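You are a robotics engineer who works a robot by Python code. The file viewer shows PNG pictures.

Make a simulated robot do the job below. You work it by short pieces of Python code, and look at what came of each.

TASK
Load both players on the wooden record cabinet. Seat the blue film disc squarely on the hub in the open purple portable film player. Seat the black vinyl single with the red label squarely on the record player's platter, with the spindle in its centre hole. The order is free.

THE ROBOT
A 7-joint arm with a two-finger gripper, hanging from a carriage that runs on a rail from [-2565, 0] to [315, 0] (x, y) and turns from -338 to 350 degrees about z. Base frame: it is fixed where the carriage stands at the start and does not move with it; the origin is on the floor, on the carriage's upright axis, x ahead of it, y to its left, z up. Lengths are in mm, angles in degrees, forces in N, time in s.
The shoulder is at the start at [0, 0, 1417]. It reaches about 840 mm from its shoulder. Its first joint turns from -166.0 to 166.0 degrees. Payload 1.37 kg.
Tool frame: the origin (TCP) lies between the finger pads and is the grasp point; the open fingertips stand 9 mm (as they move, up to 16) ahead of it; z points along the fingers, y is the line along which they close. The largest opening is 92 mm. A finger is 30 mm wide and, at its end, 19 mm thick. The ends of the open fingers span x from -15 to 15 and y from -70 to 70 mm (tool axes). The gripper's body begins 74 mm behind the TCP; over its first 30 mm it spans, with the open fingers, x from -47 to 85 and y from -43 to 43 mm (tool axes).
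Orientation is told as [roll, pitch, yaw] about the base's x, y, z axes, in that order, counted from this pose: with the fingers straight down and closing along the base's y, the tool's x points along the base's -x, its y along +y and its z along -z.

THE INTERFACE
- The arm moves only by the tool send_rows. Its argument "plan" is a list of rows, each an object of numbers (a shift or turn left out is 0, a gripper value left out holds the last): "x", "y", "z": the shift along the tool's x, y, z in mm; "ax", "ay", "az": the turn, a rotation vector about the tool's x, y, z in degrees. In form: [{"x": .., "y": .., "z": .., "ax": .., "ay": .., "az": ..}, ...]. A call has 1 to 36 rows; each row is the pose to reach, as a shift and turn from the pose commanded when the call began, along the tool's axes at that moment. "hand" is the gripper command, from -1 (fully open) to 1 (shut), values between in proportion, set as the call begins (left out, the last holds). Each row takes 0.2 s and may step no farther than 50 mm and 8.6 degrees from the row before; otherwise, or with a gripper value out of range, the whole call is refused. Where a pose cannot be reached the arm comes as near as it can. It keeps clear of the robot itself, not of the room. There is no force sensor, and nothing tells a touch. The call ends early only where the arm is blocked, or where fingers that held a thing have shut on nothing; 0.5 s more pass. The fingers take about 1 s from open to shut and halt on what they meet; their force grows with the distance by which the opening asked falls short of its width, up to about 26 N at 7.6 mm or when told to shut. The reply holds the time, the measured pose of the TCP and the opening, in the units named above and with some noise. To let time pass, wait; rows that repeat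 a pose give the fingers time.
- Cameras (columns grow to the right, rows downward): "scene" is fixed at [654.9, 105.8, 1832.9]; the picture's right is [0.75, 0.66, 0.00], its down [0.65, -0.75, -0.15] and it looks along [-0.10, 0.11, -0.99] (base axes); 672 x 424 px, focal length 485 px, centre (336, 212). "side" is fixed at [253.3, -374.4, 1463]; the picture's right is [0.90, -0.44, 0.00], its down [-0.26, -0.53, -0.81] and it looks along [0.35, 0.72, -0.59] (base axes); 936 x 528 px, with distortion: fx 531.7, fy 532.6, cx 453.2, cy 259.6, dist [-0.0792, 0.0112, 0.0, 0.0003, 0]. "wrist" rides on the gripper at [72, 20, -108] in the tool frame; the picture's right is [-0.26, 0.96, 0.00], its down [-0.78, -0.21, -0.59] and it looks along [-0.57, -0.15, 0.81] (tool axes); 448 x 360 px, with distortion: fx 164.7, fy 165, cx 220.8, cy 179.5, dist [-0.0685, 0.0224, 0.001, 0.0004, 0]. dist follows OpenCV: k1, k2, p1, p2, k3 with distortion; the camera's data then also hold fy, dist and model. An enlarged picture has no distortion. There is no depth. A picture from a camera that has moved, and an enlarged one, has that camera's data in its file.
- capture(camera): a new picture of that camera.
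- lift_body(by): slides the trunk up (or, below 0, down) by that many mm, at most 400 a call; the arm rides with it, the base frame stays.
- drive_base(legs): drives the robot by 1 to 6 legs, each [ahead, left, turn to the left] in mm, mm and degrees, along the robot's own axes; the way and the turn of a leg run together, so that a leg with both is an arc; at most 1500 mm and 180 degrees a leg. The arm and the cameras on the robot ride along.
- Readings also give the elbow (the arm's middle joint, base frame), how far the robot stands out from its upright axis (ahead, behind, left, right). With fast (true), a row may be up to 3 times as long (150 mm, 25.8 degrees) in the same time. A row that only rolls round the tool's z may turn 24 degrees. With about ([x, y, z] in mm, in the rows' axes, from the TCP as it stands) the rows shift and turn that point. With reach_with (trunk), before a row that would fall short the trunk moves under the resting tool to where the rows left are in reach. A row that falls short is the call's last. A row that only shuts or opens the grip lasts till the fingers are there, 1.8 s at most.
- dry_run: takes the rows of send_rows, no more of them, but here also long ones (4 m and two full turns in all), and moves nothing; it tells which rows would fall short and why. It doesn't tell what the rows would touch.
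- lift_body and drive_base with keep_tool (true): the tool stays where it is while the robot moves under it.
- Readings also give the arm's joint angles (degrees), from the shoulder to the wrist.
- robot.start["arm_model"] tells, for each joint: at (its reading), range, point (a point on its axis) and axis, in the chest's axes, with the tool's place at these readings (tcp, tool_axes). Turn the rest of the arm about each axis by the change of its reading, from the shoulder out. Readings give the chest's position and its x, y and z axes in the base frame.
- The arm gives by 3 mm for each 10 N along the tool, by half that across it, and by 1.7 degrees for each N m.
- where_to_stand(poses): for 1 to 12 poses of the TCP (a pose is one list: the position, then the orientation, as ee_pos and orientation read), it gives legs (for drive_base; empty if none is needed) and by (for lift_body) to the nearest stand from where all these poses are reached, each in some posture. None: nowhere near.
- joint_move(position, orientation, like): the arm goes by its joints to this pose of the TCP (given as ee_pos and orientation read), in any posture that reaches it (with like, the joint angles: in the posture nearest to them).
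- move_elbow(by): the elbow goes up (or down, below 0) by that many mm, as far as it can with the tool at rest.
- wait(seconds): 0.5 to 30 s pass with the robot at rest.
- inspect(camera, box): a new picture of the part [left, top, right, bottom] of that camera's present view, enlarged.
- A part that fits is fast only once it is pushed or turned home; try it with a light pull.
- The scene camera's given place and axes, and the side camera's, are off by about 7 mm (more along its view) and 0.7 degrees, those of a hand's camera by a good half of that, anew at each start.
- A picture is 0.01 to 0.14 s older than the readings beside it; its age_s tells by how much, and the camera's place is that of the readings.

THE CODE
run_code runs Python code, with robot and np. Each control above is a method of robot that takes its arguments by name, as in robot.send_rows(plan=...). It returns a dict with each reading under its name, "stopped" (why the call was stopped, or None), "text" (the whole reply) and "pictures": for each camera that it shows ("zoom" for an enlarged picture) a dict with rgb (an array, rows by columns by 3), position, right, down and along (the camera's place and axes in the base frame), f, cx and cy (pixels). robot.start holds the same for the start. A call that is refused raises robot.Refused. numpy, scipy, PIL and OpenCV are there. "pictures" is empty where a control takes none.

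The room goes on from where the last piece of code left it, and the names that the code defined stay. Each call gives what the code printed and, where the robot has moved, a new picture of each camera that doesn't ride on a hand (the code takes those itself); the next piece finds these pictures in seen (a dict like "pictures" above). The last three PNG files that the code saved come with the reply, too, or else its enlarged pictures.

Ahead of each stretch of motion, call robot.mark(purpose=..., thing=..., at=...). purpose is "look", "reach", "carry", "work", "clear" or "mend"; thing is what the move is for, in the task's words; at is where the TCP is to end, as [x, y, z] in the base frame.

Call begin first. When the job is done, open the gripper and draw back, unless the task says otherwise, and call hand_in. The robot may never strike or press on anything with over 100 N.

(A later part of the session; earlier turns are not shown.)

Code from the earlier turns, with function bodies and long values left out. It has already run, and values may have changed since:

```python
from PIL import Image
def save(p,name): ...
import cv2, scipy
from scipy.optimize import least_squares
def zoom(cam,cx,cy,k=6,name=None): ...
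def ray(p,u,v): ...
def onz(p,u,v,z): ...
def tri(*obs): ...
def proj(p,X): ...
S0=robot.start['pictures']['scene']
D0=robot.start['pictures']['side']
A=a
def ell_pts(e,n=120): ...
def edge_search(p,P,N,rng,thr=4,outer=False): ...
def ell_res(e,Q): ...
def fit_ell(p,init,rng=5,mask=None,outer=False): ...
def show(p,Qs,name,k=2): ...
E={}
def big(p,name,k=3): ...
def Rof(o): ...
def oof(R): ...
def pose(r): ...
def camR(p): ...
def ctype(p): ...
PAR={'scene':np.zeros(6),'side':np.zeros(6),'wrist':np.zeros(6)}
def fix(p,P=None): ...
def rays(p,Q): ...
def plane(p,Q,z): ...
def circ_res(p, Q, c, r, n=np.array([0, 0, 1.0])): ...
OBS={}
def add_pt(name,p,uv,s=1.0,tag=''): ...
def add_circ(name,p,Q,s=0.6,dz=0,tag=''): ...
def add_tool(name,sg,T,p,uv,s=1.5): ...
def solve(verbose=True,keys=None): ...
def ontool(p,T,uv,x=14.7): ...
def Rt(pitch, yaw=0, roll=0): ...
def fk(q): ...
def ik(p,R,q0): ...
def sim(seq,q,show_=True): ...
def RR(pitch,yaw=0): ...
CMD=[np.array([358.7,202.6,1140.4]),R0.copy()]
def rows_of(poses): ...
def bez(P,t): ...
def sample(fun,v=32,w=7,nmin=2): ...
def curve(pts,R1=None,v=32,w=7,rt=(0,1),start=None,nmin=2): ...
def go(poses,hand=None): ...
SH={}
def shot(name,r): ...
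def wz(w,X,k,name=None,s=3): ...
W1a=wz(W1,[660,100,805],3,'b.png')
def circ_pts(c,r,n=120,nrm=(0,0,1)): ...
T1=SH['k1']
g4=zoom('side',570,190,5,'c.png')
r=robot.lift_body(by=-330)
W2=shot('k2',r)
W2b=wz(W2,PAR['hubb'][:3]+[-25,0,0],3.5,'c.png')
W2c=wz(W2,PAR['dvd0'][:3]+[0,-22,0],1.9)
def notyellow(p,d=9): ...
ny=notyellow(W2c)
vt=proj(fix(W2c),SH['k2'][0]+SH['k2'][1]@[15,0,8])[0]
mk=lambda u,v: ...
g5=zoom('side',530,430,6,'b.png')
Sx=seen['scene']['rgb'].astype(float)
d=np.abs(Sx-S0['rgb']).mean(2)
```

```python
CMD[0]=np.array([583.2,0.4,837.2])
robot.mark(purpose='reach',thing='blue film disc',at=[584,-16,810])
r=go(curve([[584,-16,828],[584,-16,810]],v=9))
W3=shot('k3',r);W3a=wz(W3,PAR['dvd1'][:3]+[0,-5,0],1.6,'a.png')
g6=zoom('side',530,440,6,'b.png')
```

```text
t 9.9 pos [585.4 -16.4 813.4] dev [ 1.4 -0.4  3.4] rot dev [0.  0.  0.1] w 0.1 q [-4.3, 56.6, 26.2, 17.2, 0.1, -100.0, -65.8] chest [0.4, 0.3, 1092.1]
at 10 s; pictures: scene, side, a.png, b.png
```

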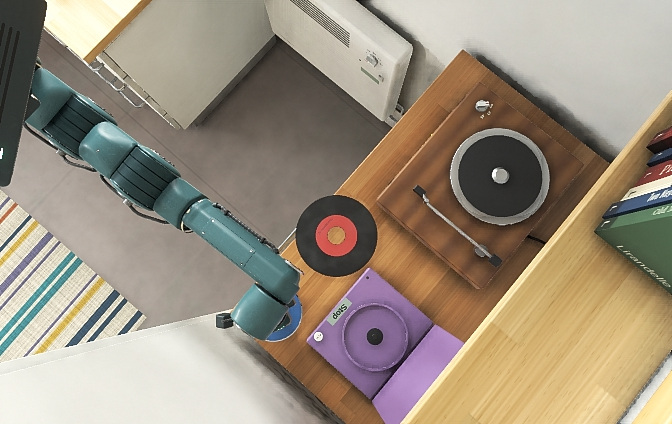

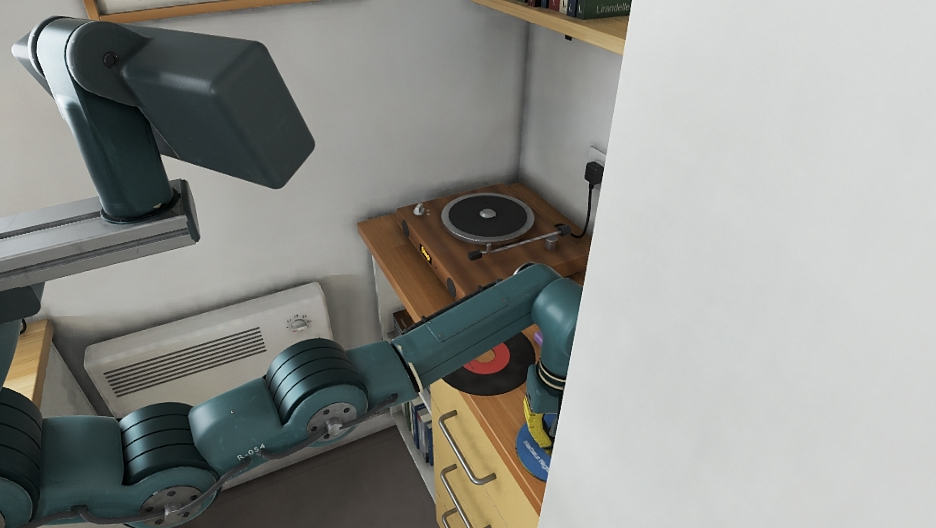

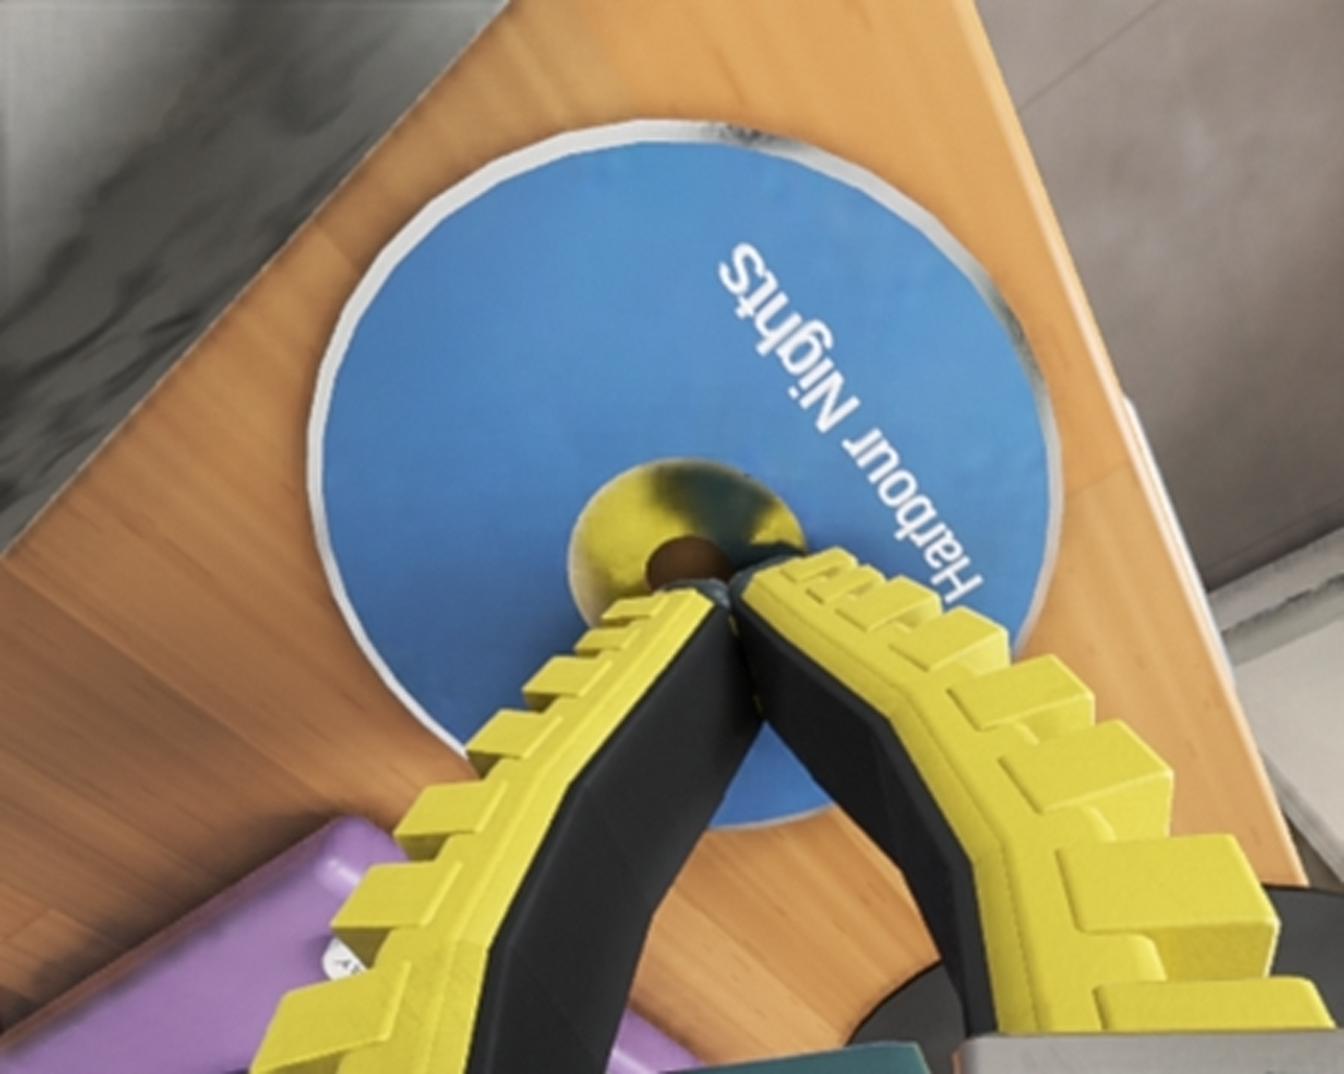

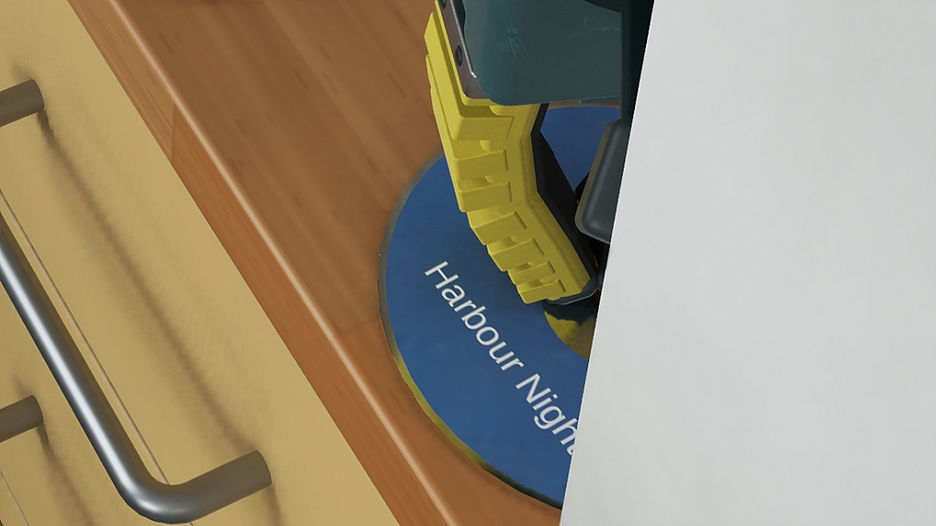

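```python
robot.mark(purpose='work',thing='blue film disc',at=[541,4,813])
r=go(curve([[570,-9,811],[541,4,811]],v=8))
W4=shot('k4',r);W4a=wz(W4,[542,-16,804],1.6,'a.png')
g7=zoom('side',510,440,6,'b.png')
```

```text
t 11.9 pos [542.1   2.2 815.1] dev [ 1.1 -1.8  4.1] rot dev [ 0.05 -0.44  0.1 ] w 0.1 q [-6.7, 35.8, 45.2, 27.8, 0.0, -108.5, -63.4] chest [1.1, -0.7, 1091.4]
at 12 s; pictures: scene, side, a.png, b.png
```

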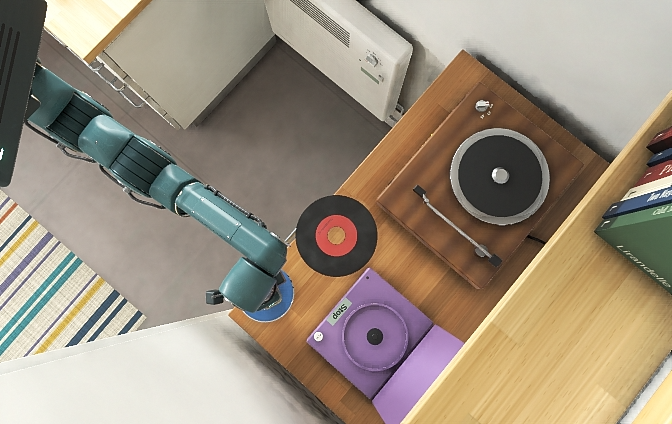

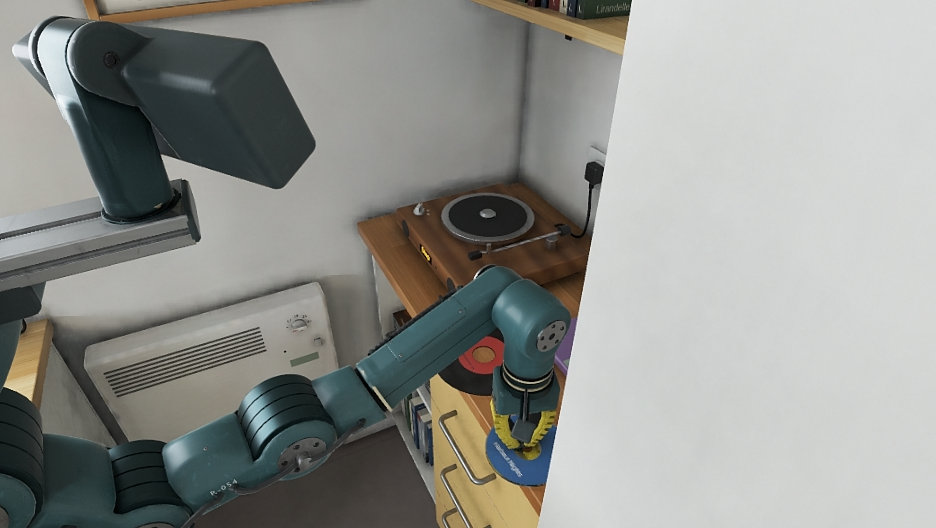

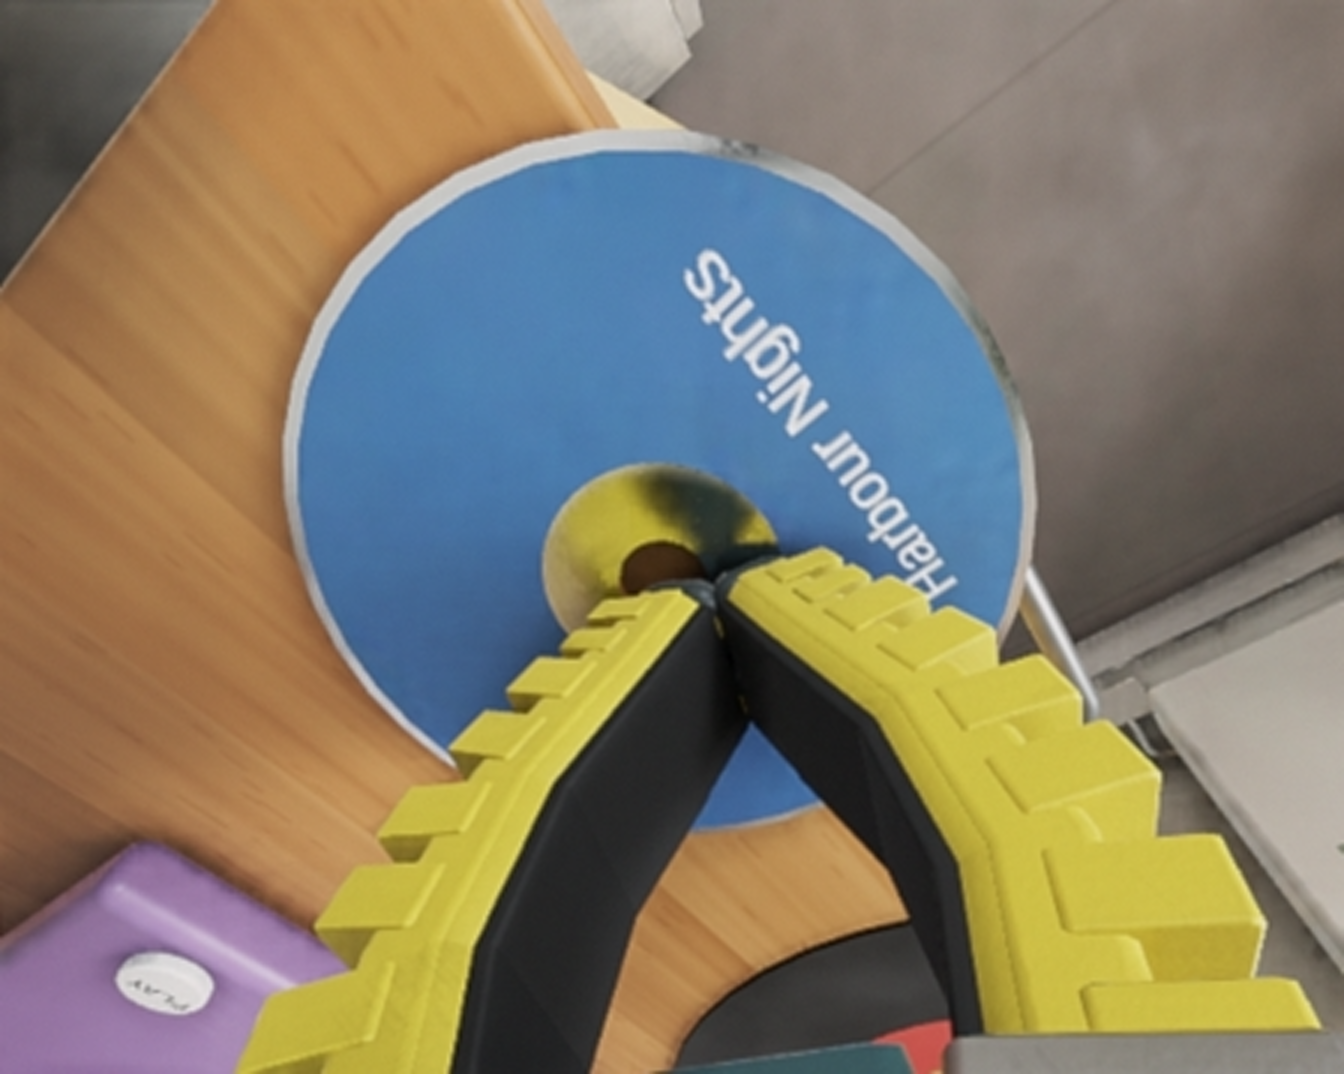

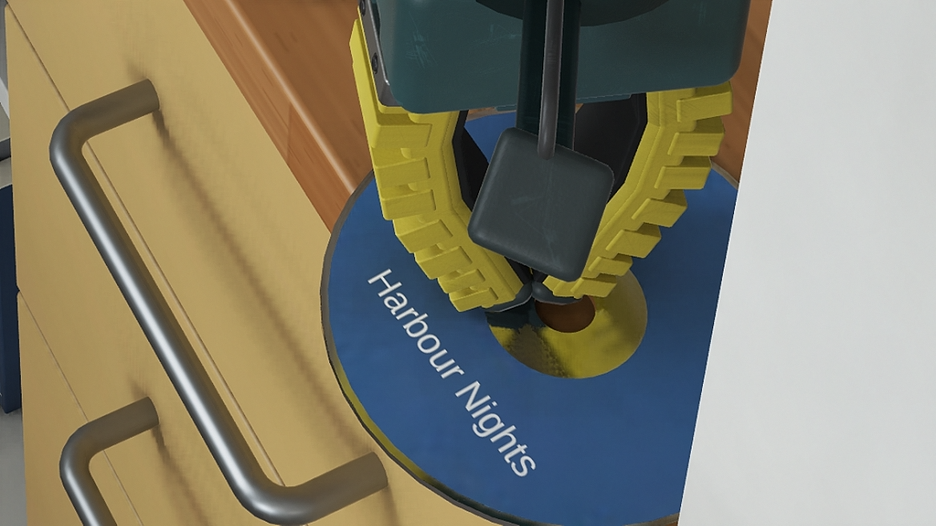

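```python
def disc_xy(p,Q,z,r,c0):
    return least_squares(lambda c:circ_res(fix(p),Q,np.r_[c,z],r),c0[:2],loss='soft_l1').x
ny=notyellow(W4a)
e,Q=fit_ell(W4a,np.array([(282,460),(345,275),(480,162),(650,127),(870,195),(1000,345),(1036,500),(1005,630),(440,755),(315,610)])/3,3,mask=lambda u,v:ny(u,v) and v<250,outer=True)
c=disc_xy(W4a,Q,804.1,60.1,np.array([545,-12.]));print(c)
def hd(yaw): return np.array([np.cos(np.radians(yaw)),np.sin(np.radians(yaw)),0])
cD=np.r_[c,801.];pre=cD-108*hd(-20)
path=curve([[541,4,872],[452,21,878],pre],RR(0,-20),rt=(0,0,.9,1))
print(len(path),robot.dry_run(plan=rows_of(path))['text'])
robot.mark(purpose='reach',thing='blue film disc',at=list(map(float,cD-54*hd(-20))))
r=go(path)
W5=shot('k5',r);big(W5,'a.png');W5a=wz(W5,cD,2.5,'b.png')
g8=zoom('side',490,445,4,'c.png')
```

```text
[547.6  -12.52]
15 every row is in reach
t 15.3 pos [444.5  25.9 801.1] dev [-1.61  1.48  0.1 ] rot dev [ 0.2   0.25 -0.2 ] w 0.1 q [-22.1, -28.5, 30.0, 83.1, -95.7, -42.5, 7.9] chest [0.5, -1.1, 1097.2]
at 15 s; pictures: scene, side, a.png, b.png, c.png
```

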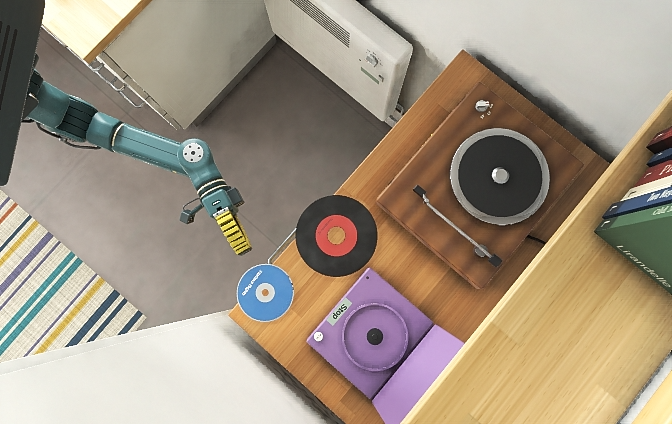

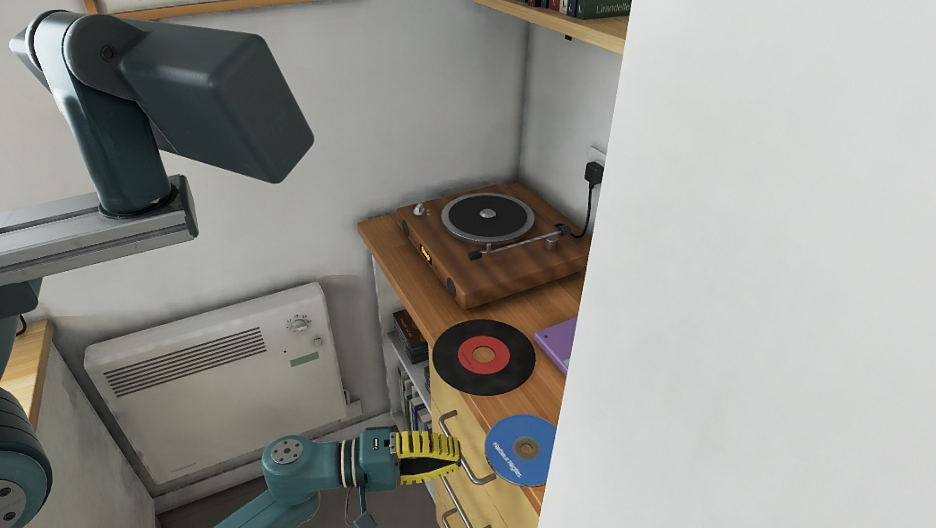

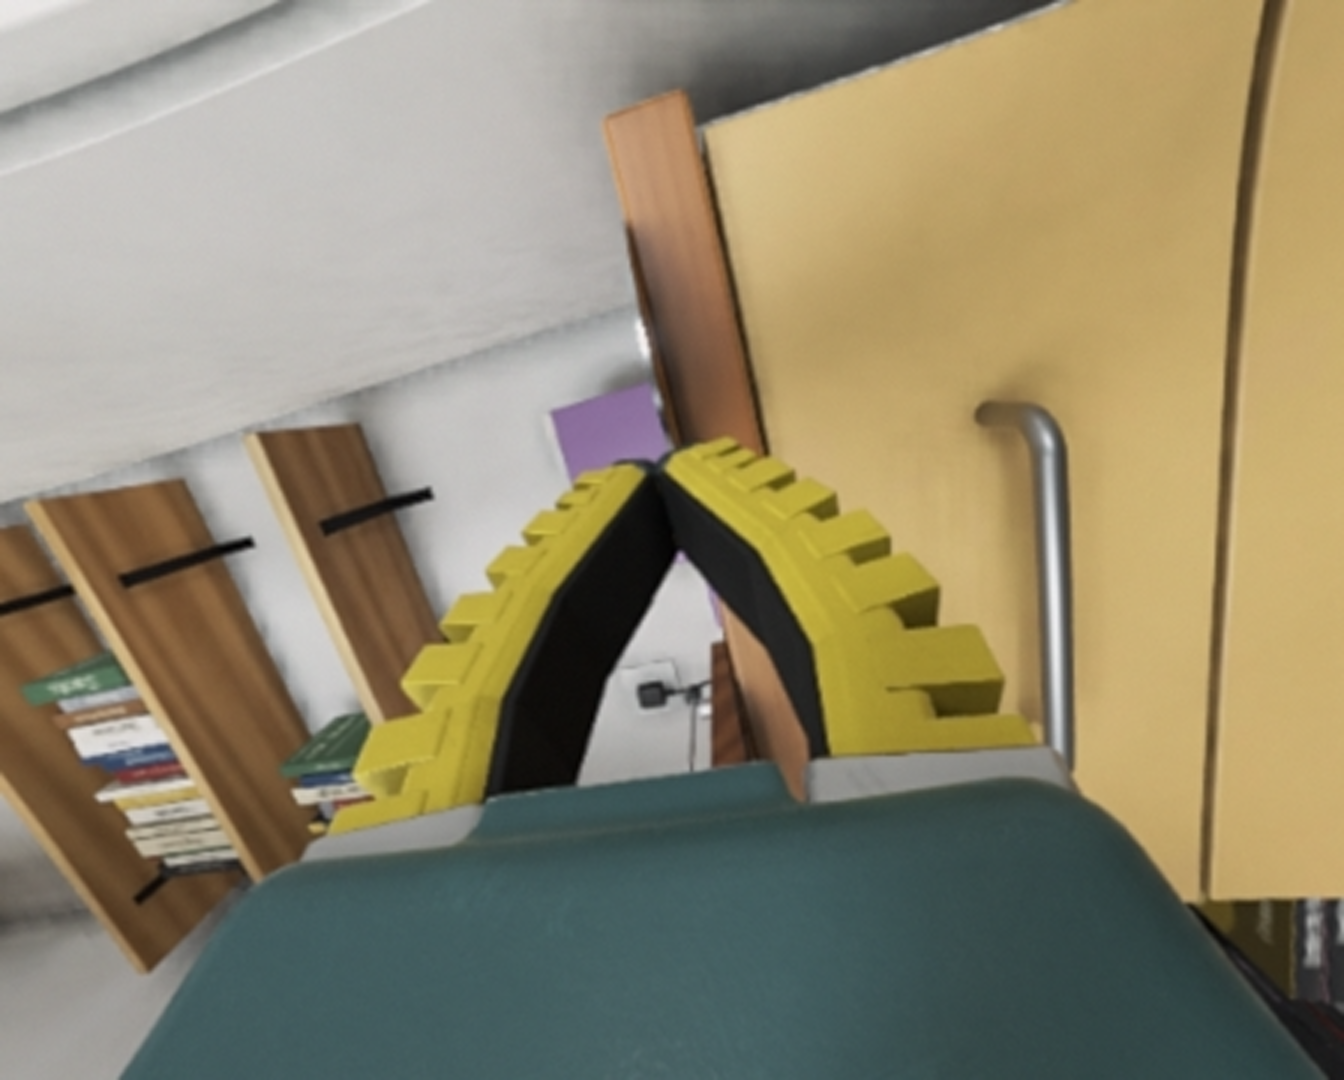

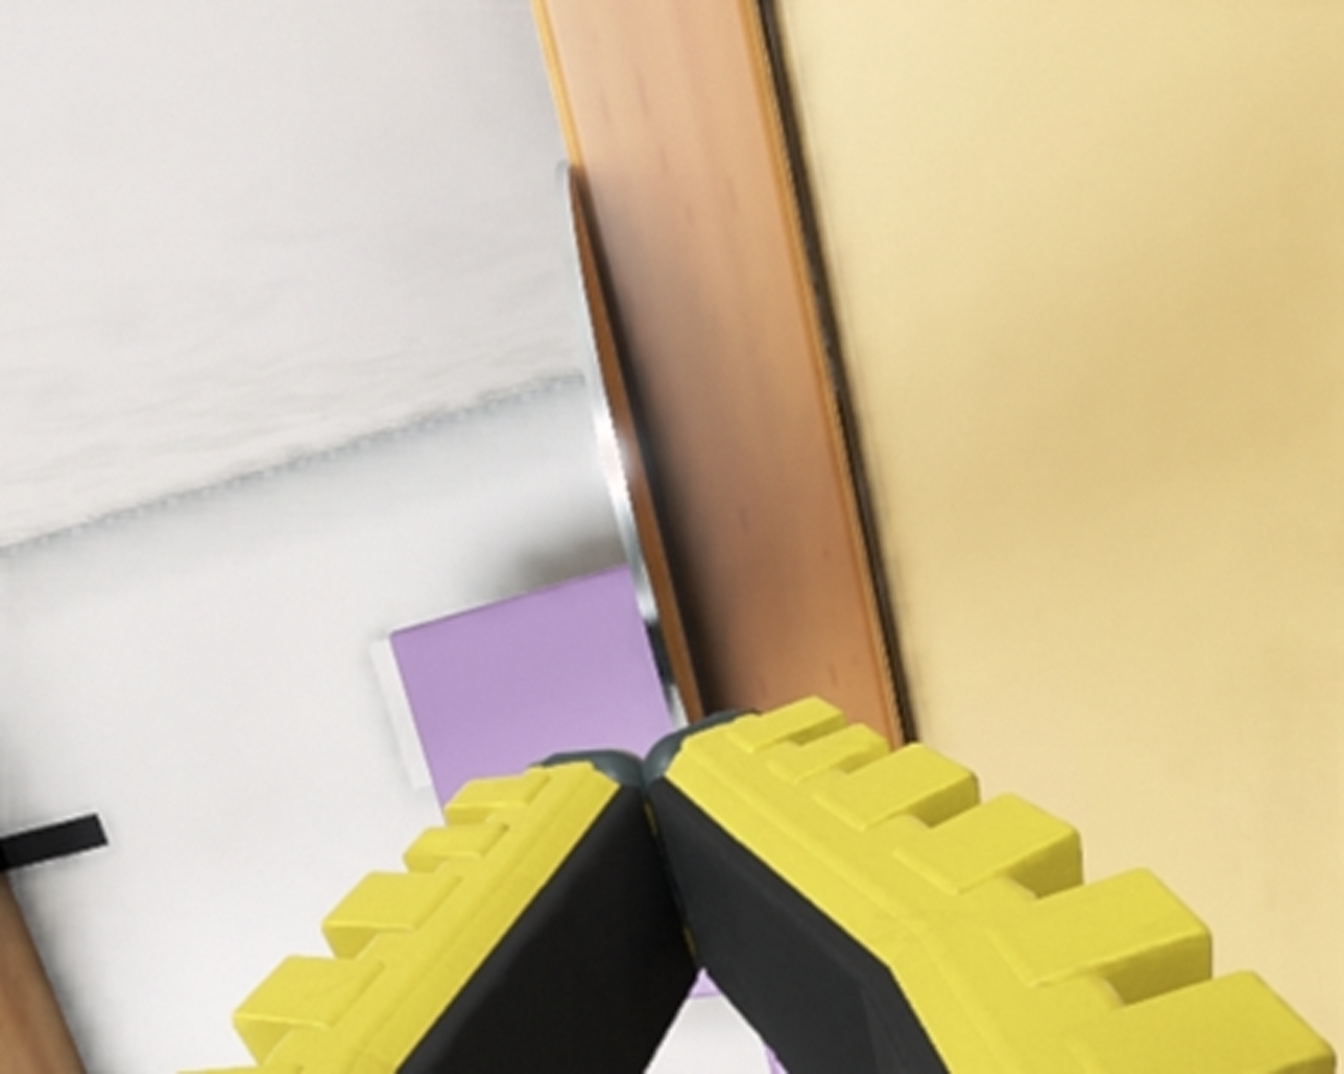

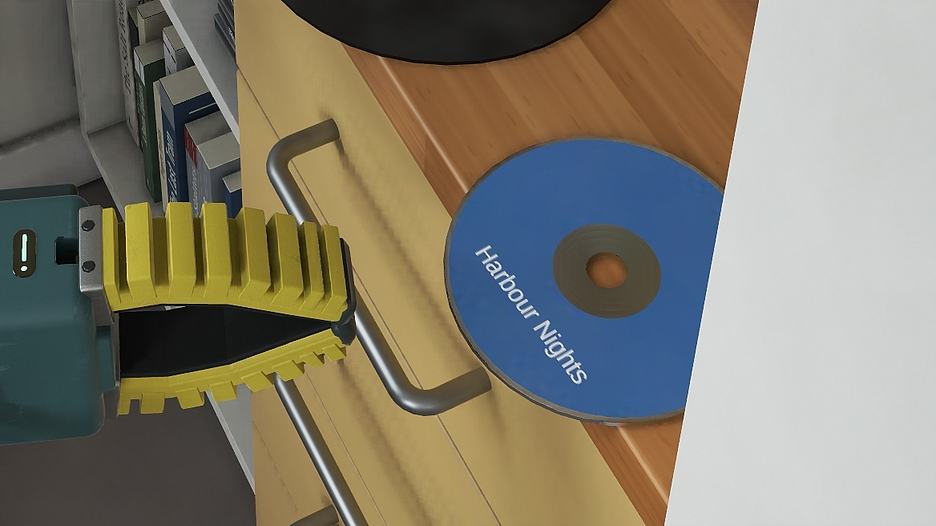

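```python
for k in [k for k in OBS if k.startswith('screw') and '584' in k]: del OBS[k]
T5=SH['k5'];PAR['screwC']=np.array([8.3,40,-82.]);PAR['ribC']=np.array([14.7,19,7.])
def add_tool2(name,sg,sn,p,uv,s=1.5):
    T=SH[sn];OBS[name+str(sg)+ctype(p)+sn]=lambda P:(proj(fix({k:v for k,v in p.items() if k!='shot'},P),T[0]+(0 if ctype(p)=='wrist' else T[1]@RCT@P[sn][:3])+T[1]@(P[name]*np.array(sg)))[0]-np.array(uv))/s
RCT=T5[1].T@camR(W5)
add_tool2('screwC',(-1,1,1),'k1',g4,(342,43));add_tool2('screwC',(1,1,1),'k1',g4,(363,78))
add_tool2('screwC',(-1,-1,1),'k5',g8,(88,225.5));add_tool2('screwC',(1,-1,1),'k5',g8,(88.5,266.5))
add_tool2('ribC',(1,1,1),'k1',g4,(428,477),2);add_tool2('ribC',(1,1,1),'k1',W1a,(877/3,590/3));add_tool2('ribC',(1,-1,1),'k1',W1a,(447/3,692/3))
add_tool2('ribC',(1,1,1),'k2',g5,(489,257),2)
Z6=zoom('scene',255,275,4,'a.png')
PAR['dvd2']=np.array([547.6,-12.5,804,60.1]);OBS['dvd2']=lambda P:(P['dvd2'][2:]-P['dvd0'][2:])/.15
E['s2']=fit_ell(Z6,proj(fix(Z6),circ_pts(PAR['dvd2'],60,12)),6,outer=True);add_circ('dvd2',Z6,E['s2'][1],.8)
add_circ('dvd2',W5a,np.array([(566,270),(575,330),(597,460),(628,570),(656,660)])/3,1.)
PAR['dvdc2']=PAR['dvd2'][:3].copy();OBS['dvdc2']=lambda P:(P['dvdc2']-P['dvd2'][:3])/0.3;add_pt('dvdc2',g8,(606,269.5),.7)
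W5b=wz(W5,[518,-70,800],3,'b.png')
solve(keys=['scene','side','wrist','vin','lab','dvd2','mat','hubb','ringo','ringb','rib','ribC','screwC','k5'])
show(Z6,[E['s2'][1]],'a.png',2)
```

```text
scene [ 2.9   0.06  6.6  -0.27 -0.83  0.26] +- [1.82 1.65 1.58 0.1  0.12 0.1 ]
side [ 0.75 -0.75  8.58  0.15  0.05  0.29] +- [1.04 0.96 1.12 0.07 0.09 0.08]
wrist [-0.55  0.6  11.99  0.2  -0.29 -0.13] +- [0.28 0.52 0.71 0.06 0.07 0.1 ]
vin [579.82 174.89 799.96  87.47] +- [0.48 0.5  0.73 0.16]
lab [579.73 174.83 801.08  44.06] +- [0.44 0.47 0.65 0.09]
dvd2 [545.59 -13.07 801.44  59.97] +- [0.5  0.53 0.58 0.13]
mat [755.42 479.79 861.26  84.79] +- [0.9  0.87 0.82 0.15]
hubb [774.42  69.55 818.38  16.88] +- [0.62 0.68 0.78 0.08]
ringo [774.33  69.59 822.55  66.97] +- [0.63 0.68 0.84 0.16]
ringb [774.34  69.56 817.47  66.99] +- [0.66 0.7  0.89 0.25]
rib [14.64 70.48 -3.15] +- [0.24 0.3  0.75]
ribC [14.65 18.91  9.9 ] +- [0.65 0.26 0.92]
screwC [  8.22  40.99 -79.21] +- [0.3  0.51 0.64]
k5 [ 0.3  -0.09  0.38  0.01  0.03  0.02] +- [0.5  0.42 0.51 0.1  0.1  0.1 ]
big: {'ringi:wristk2': 4.7, 'conc': 2.1}
at 15 s; pictures: b.png, a.png
```

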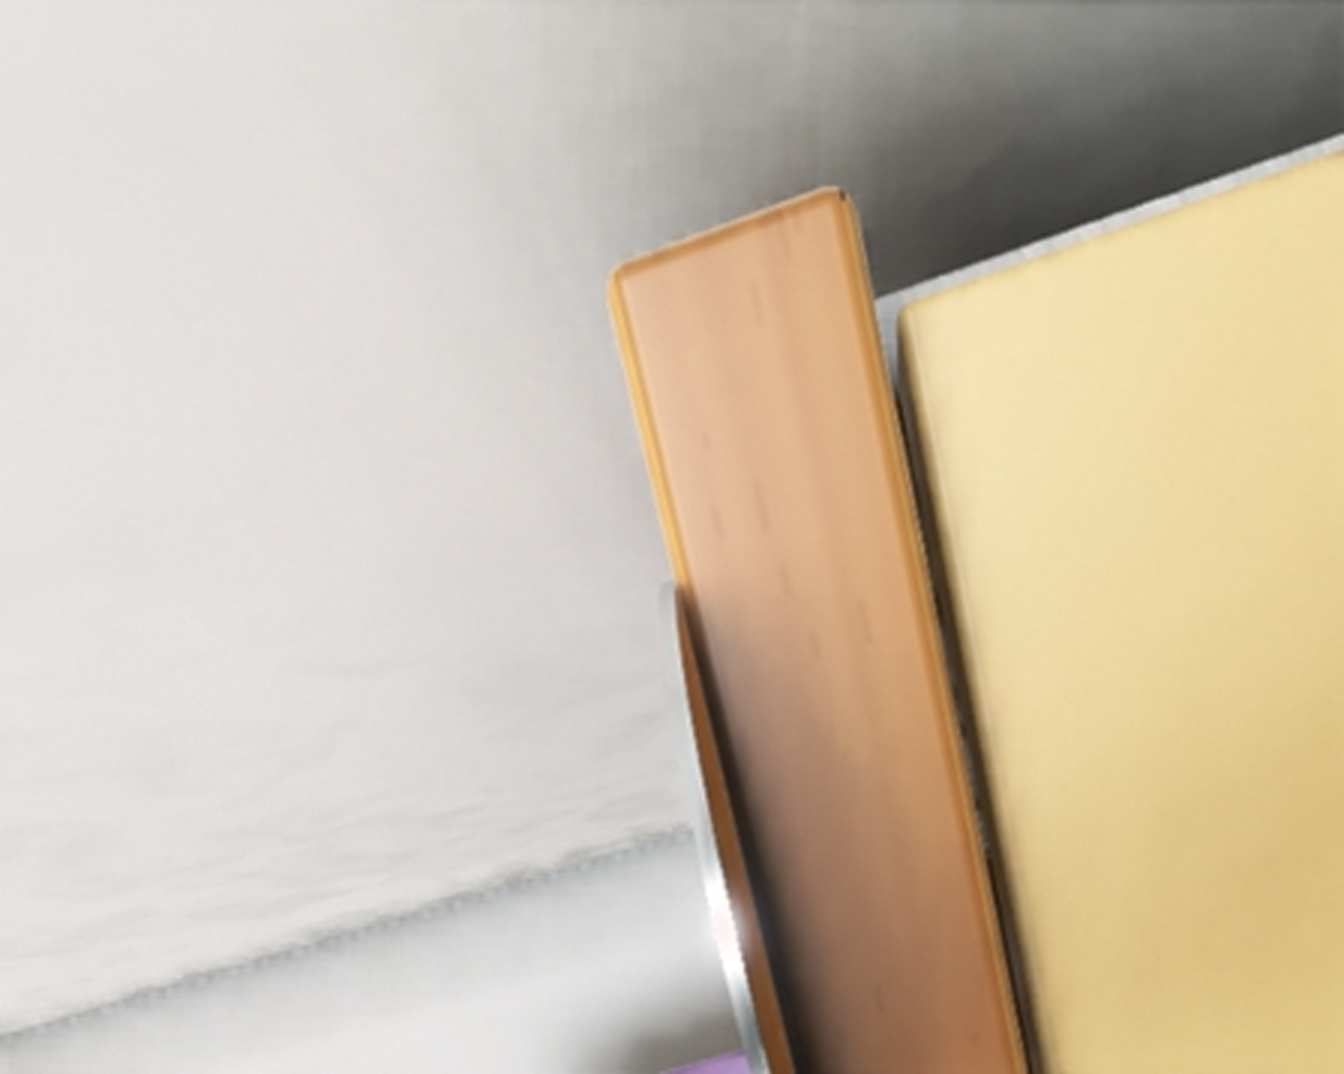

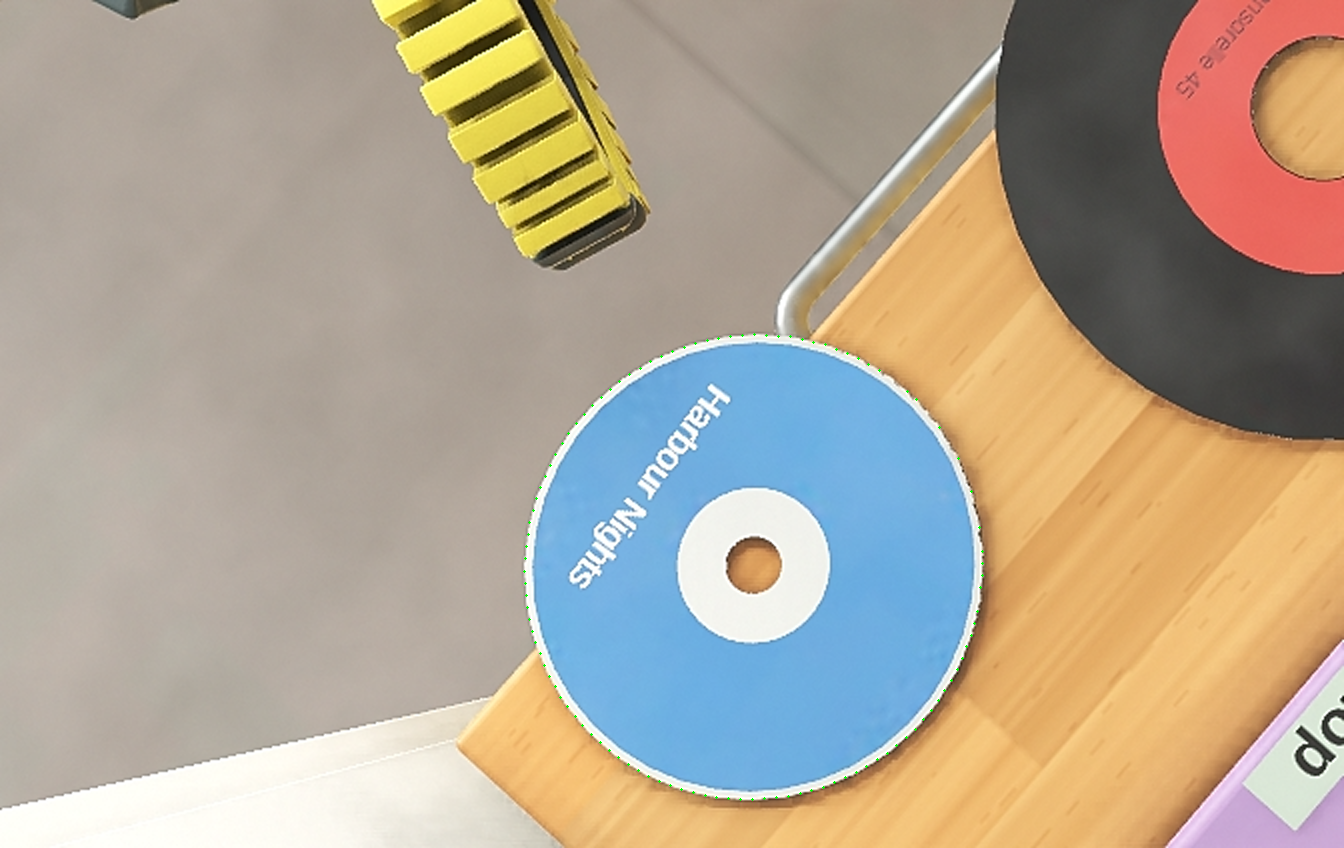

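```python
cD=np.r_[PAR['dvd2'][:2],800.8];tg=cD-53*hd(-15)
robot.mark(purpose='reach',thing='blue film disc',at=list(map(float,tg)))
r=go(curve([tg+[0.6,-0.6,0]],RR(0,-15),v=13),hand=0.35)
W6=shot('k6',r);W6a=wz(W6,tg,2.5,'a.png')
Z7=zoom('scene',258,280,5,'b.png')
```

```text
t 16.9 pos [495.2   0.6 799.9] dev [ 0.2   0.55 -0.9 ] rot dev [ 0.17 -0.15 -0.  ] w 31.2 q [-9.6, -21.4, 27.0, 79.9, -100.0, -25.1, 11.1] chest [0.6, -1.2, 1097.1]
at 17 s; pictures: scene, side, a.png, b.png
```

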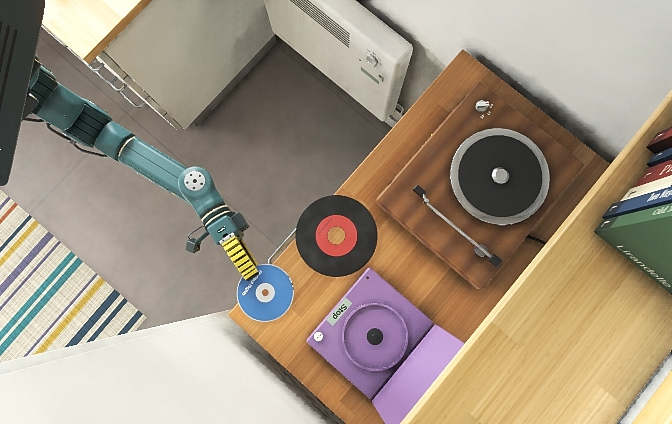

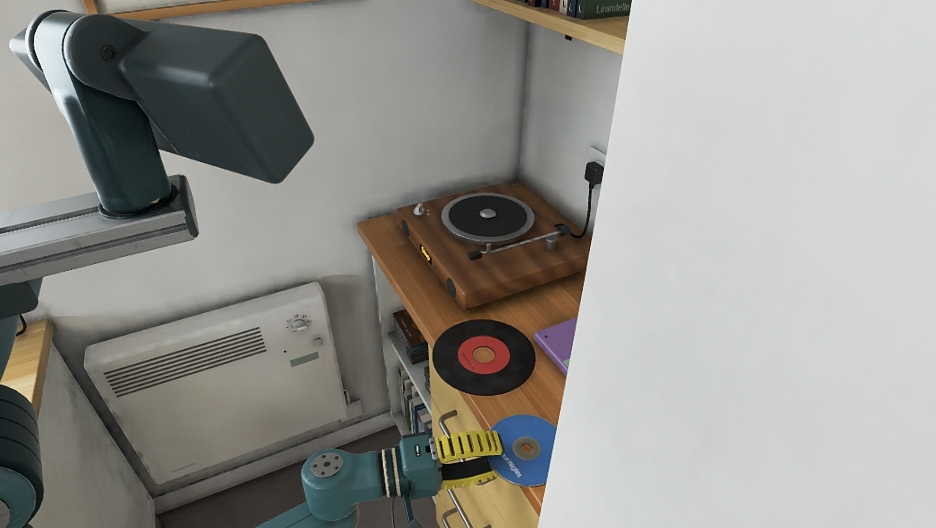

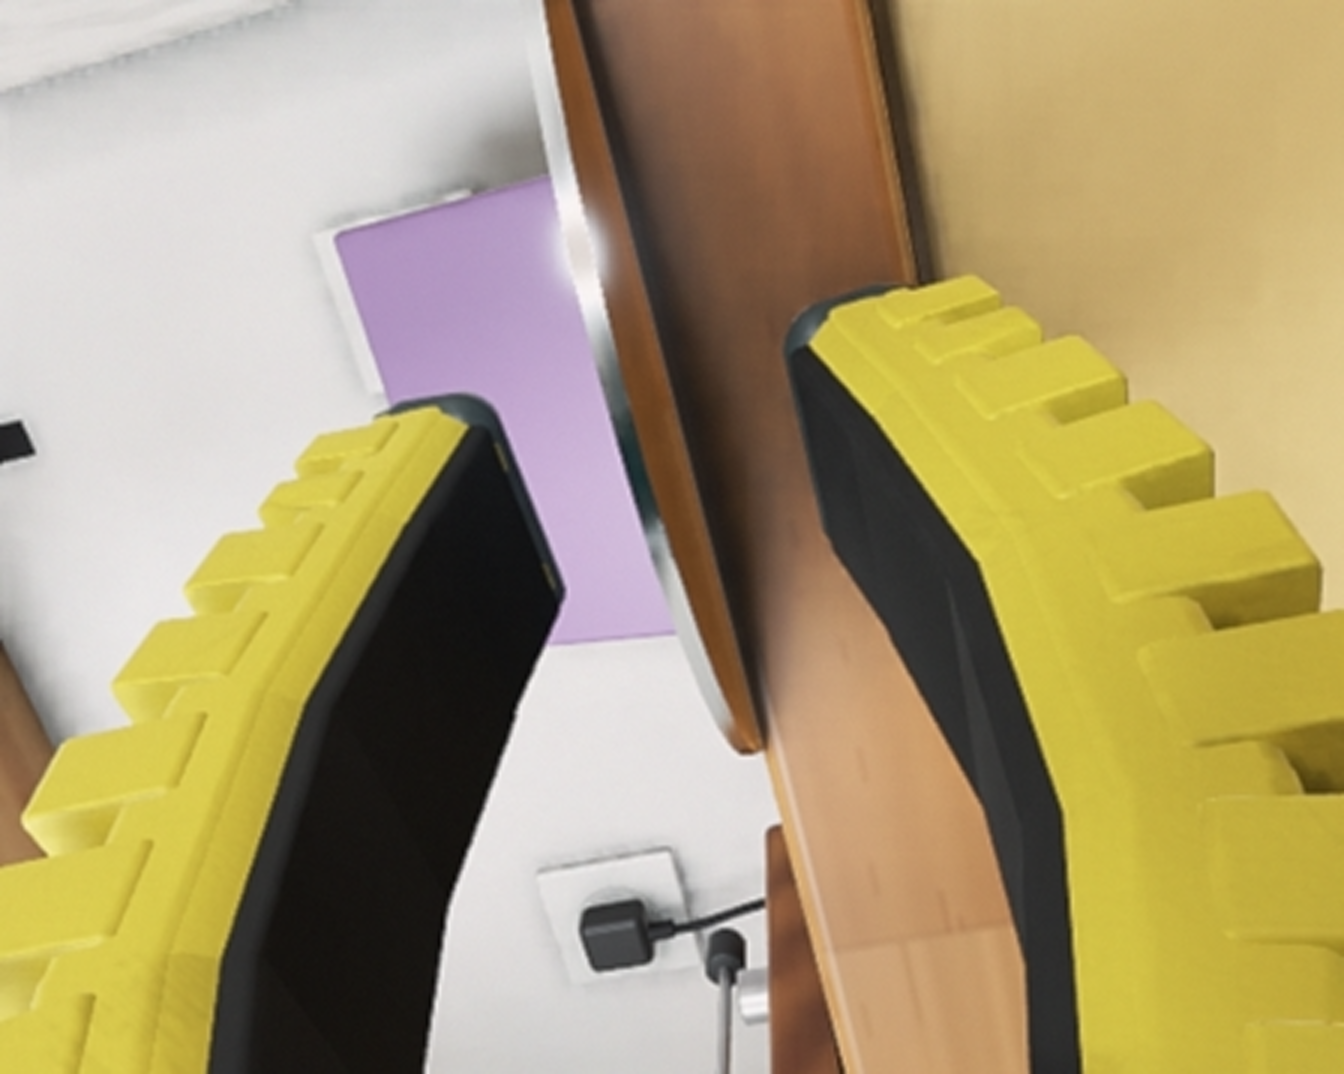

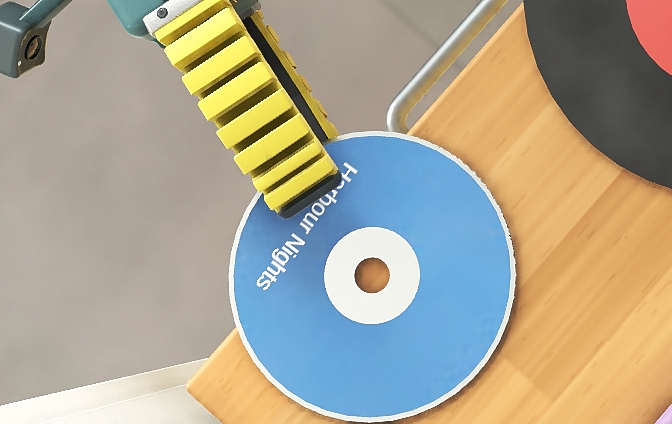

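```python
Q=np.array([(527,30),(549,175),(580,320),(630,490),(675,635),(712,715)])/3
zt_=least_squares(lambda z:circ_res(fix(W6a),Q,np.r_[PAR['dvd2'][:2],z],60),[801.5]).x[0];print('disc top',zt_,'rel TCP',zt_-SH['k6'][0][2])
for n,uv in dict(inner=(785,345),cap1=(810,308),cap2=(870,287),rib0=(975,277),rib1=(1022,308),rib2=(1082,337),rib3=(1158,402),rib4=(1270,490),pad=(950,580)).items(): print('R',n,ontool(W6a,SH['k6'],np.array(uv)/3))
dz=float(np.clip(zt_-0.65-SH['k6'][0][2],-1.5,1.5))
r=go([(CMD[0]+[0,0,dz],CMD[1])]*3,hand=1)
W7=shot('k7',r);W7a=wz(W7,tg,2.5,'a.png')
Z7=zoom('scene',258,280,5,'b.png')
```

```text
disc top 801.8168607184809 rel TCP 1.9168607184809616
R inner [14.7  14.2   5.14]
R cap1 [14.7  17.27 11.78]
R cap2 [14.7  23.39 13.2 ]
R rib0 [14.7  32.9   9.76]
R rib1 [14.7  35.24  1.28]
R rib2 [14.7  38.32 -6.35]
R rib3 [ 14.7   40.41 -18.68]
R rib4 [ 14.7   43.12 -32.  ]
R pad [ 14.7   21.9  -34.52]
t 17.6 pos [493.9   0.3 801.2] dev [-1.1   0.25 -0.87] rot dev [ 0.07 -0.12 -0.  ] w 0.0 q [-9.7, -21.6, 27.2, 79.9, -99.7, -25.1, 10.7] chest [0.5, -1.1, 1097.1]
at 18 s; pictures: scene, side, a.png, b.png
```

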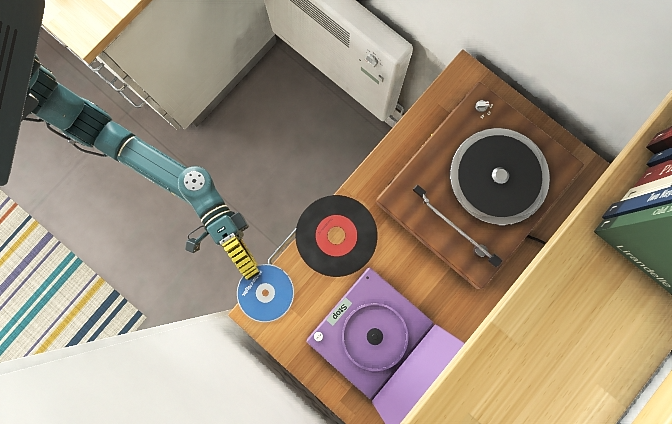

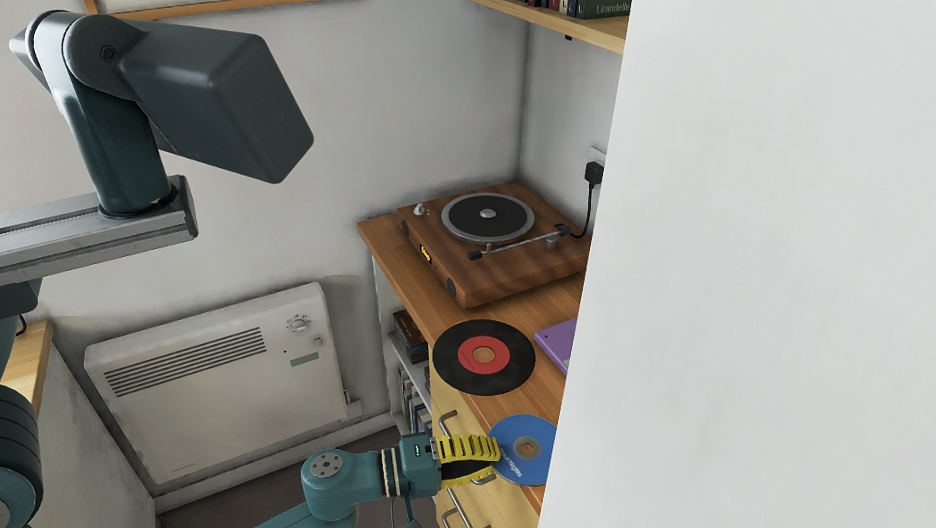

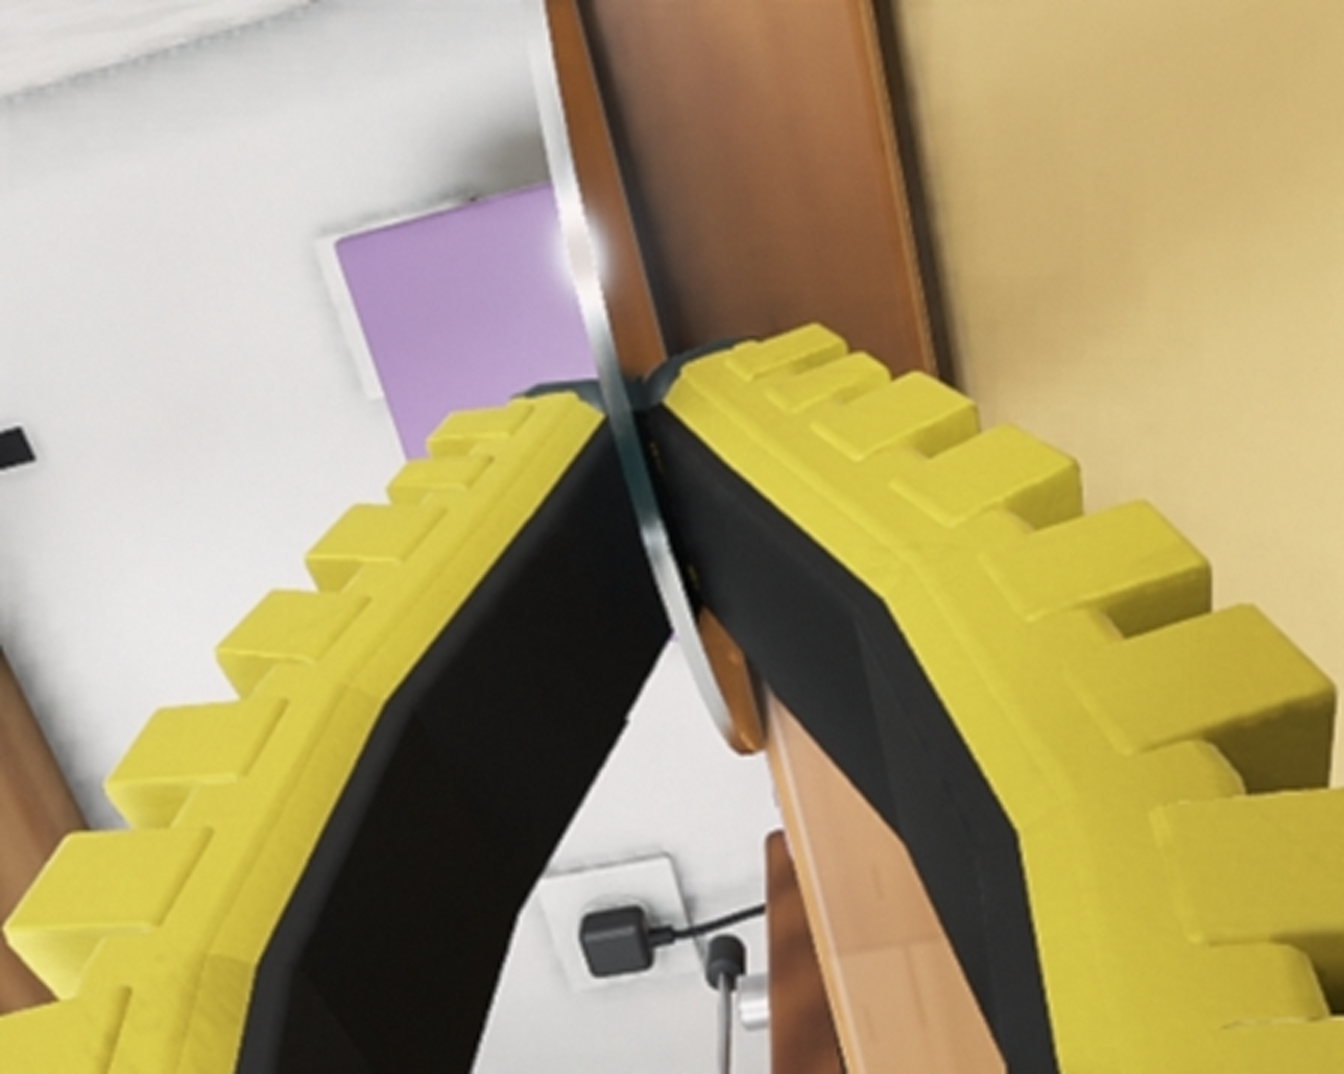

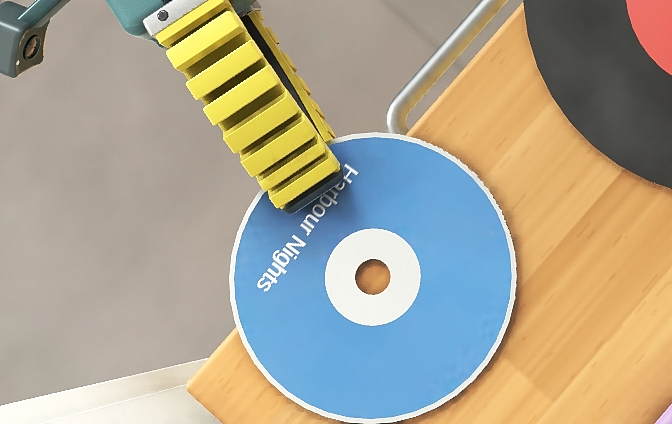

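```python
HUB=PAR['hubb'][:3].copy()
robot.mark(purpose='carry',thing='blue film disc',at=[728,float(HUB[1]),858])
path=curve([[495,0,845],[497,30,888],[503,HUB[1],890]],RR(20,0),rt=(0,0,.8,1),v=22)
print(len(path),robot.dry_run(plan=rows_of(path))['text'])
r=go(path)
W8=shot('k8',r);W8a=wz(W8,CMD[0]+CMD[1]@[0,0,40],2,'a.png')
u,v=proj(fix(D0),CMD[0]+CMD[1]@[0,0,40])[0];g9=zoom('side',u,v,4,'b.png')
u,v=proj(fix(S0),CMD[0]+CMD[1]@[0,0,45])[0];Z8=zoom('scene',u,v,4.5,'c.png')
```

```text
8 every row is in reach
t 19.6 pos [504.2  70.8 890.4] dev [1.2  1.25 0.4 ] rot dev [-0.1 -0.2  0. ] w 0.0 q [-23.4, -40.3, 77.5, 71.7, -32.0, -45.1, -57.9] chest [0.5, -1.1, 1097.1]
at 20 s; pictures: scene, side, a.png, b.png, c.png
```

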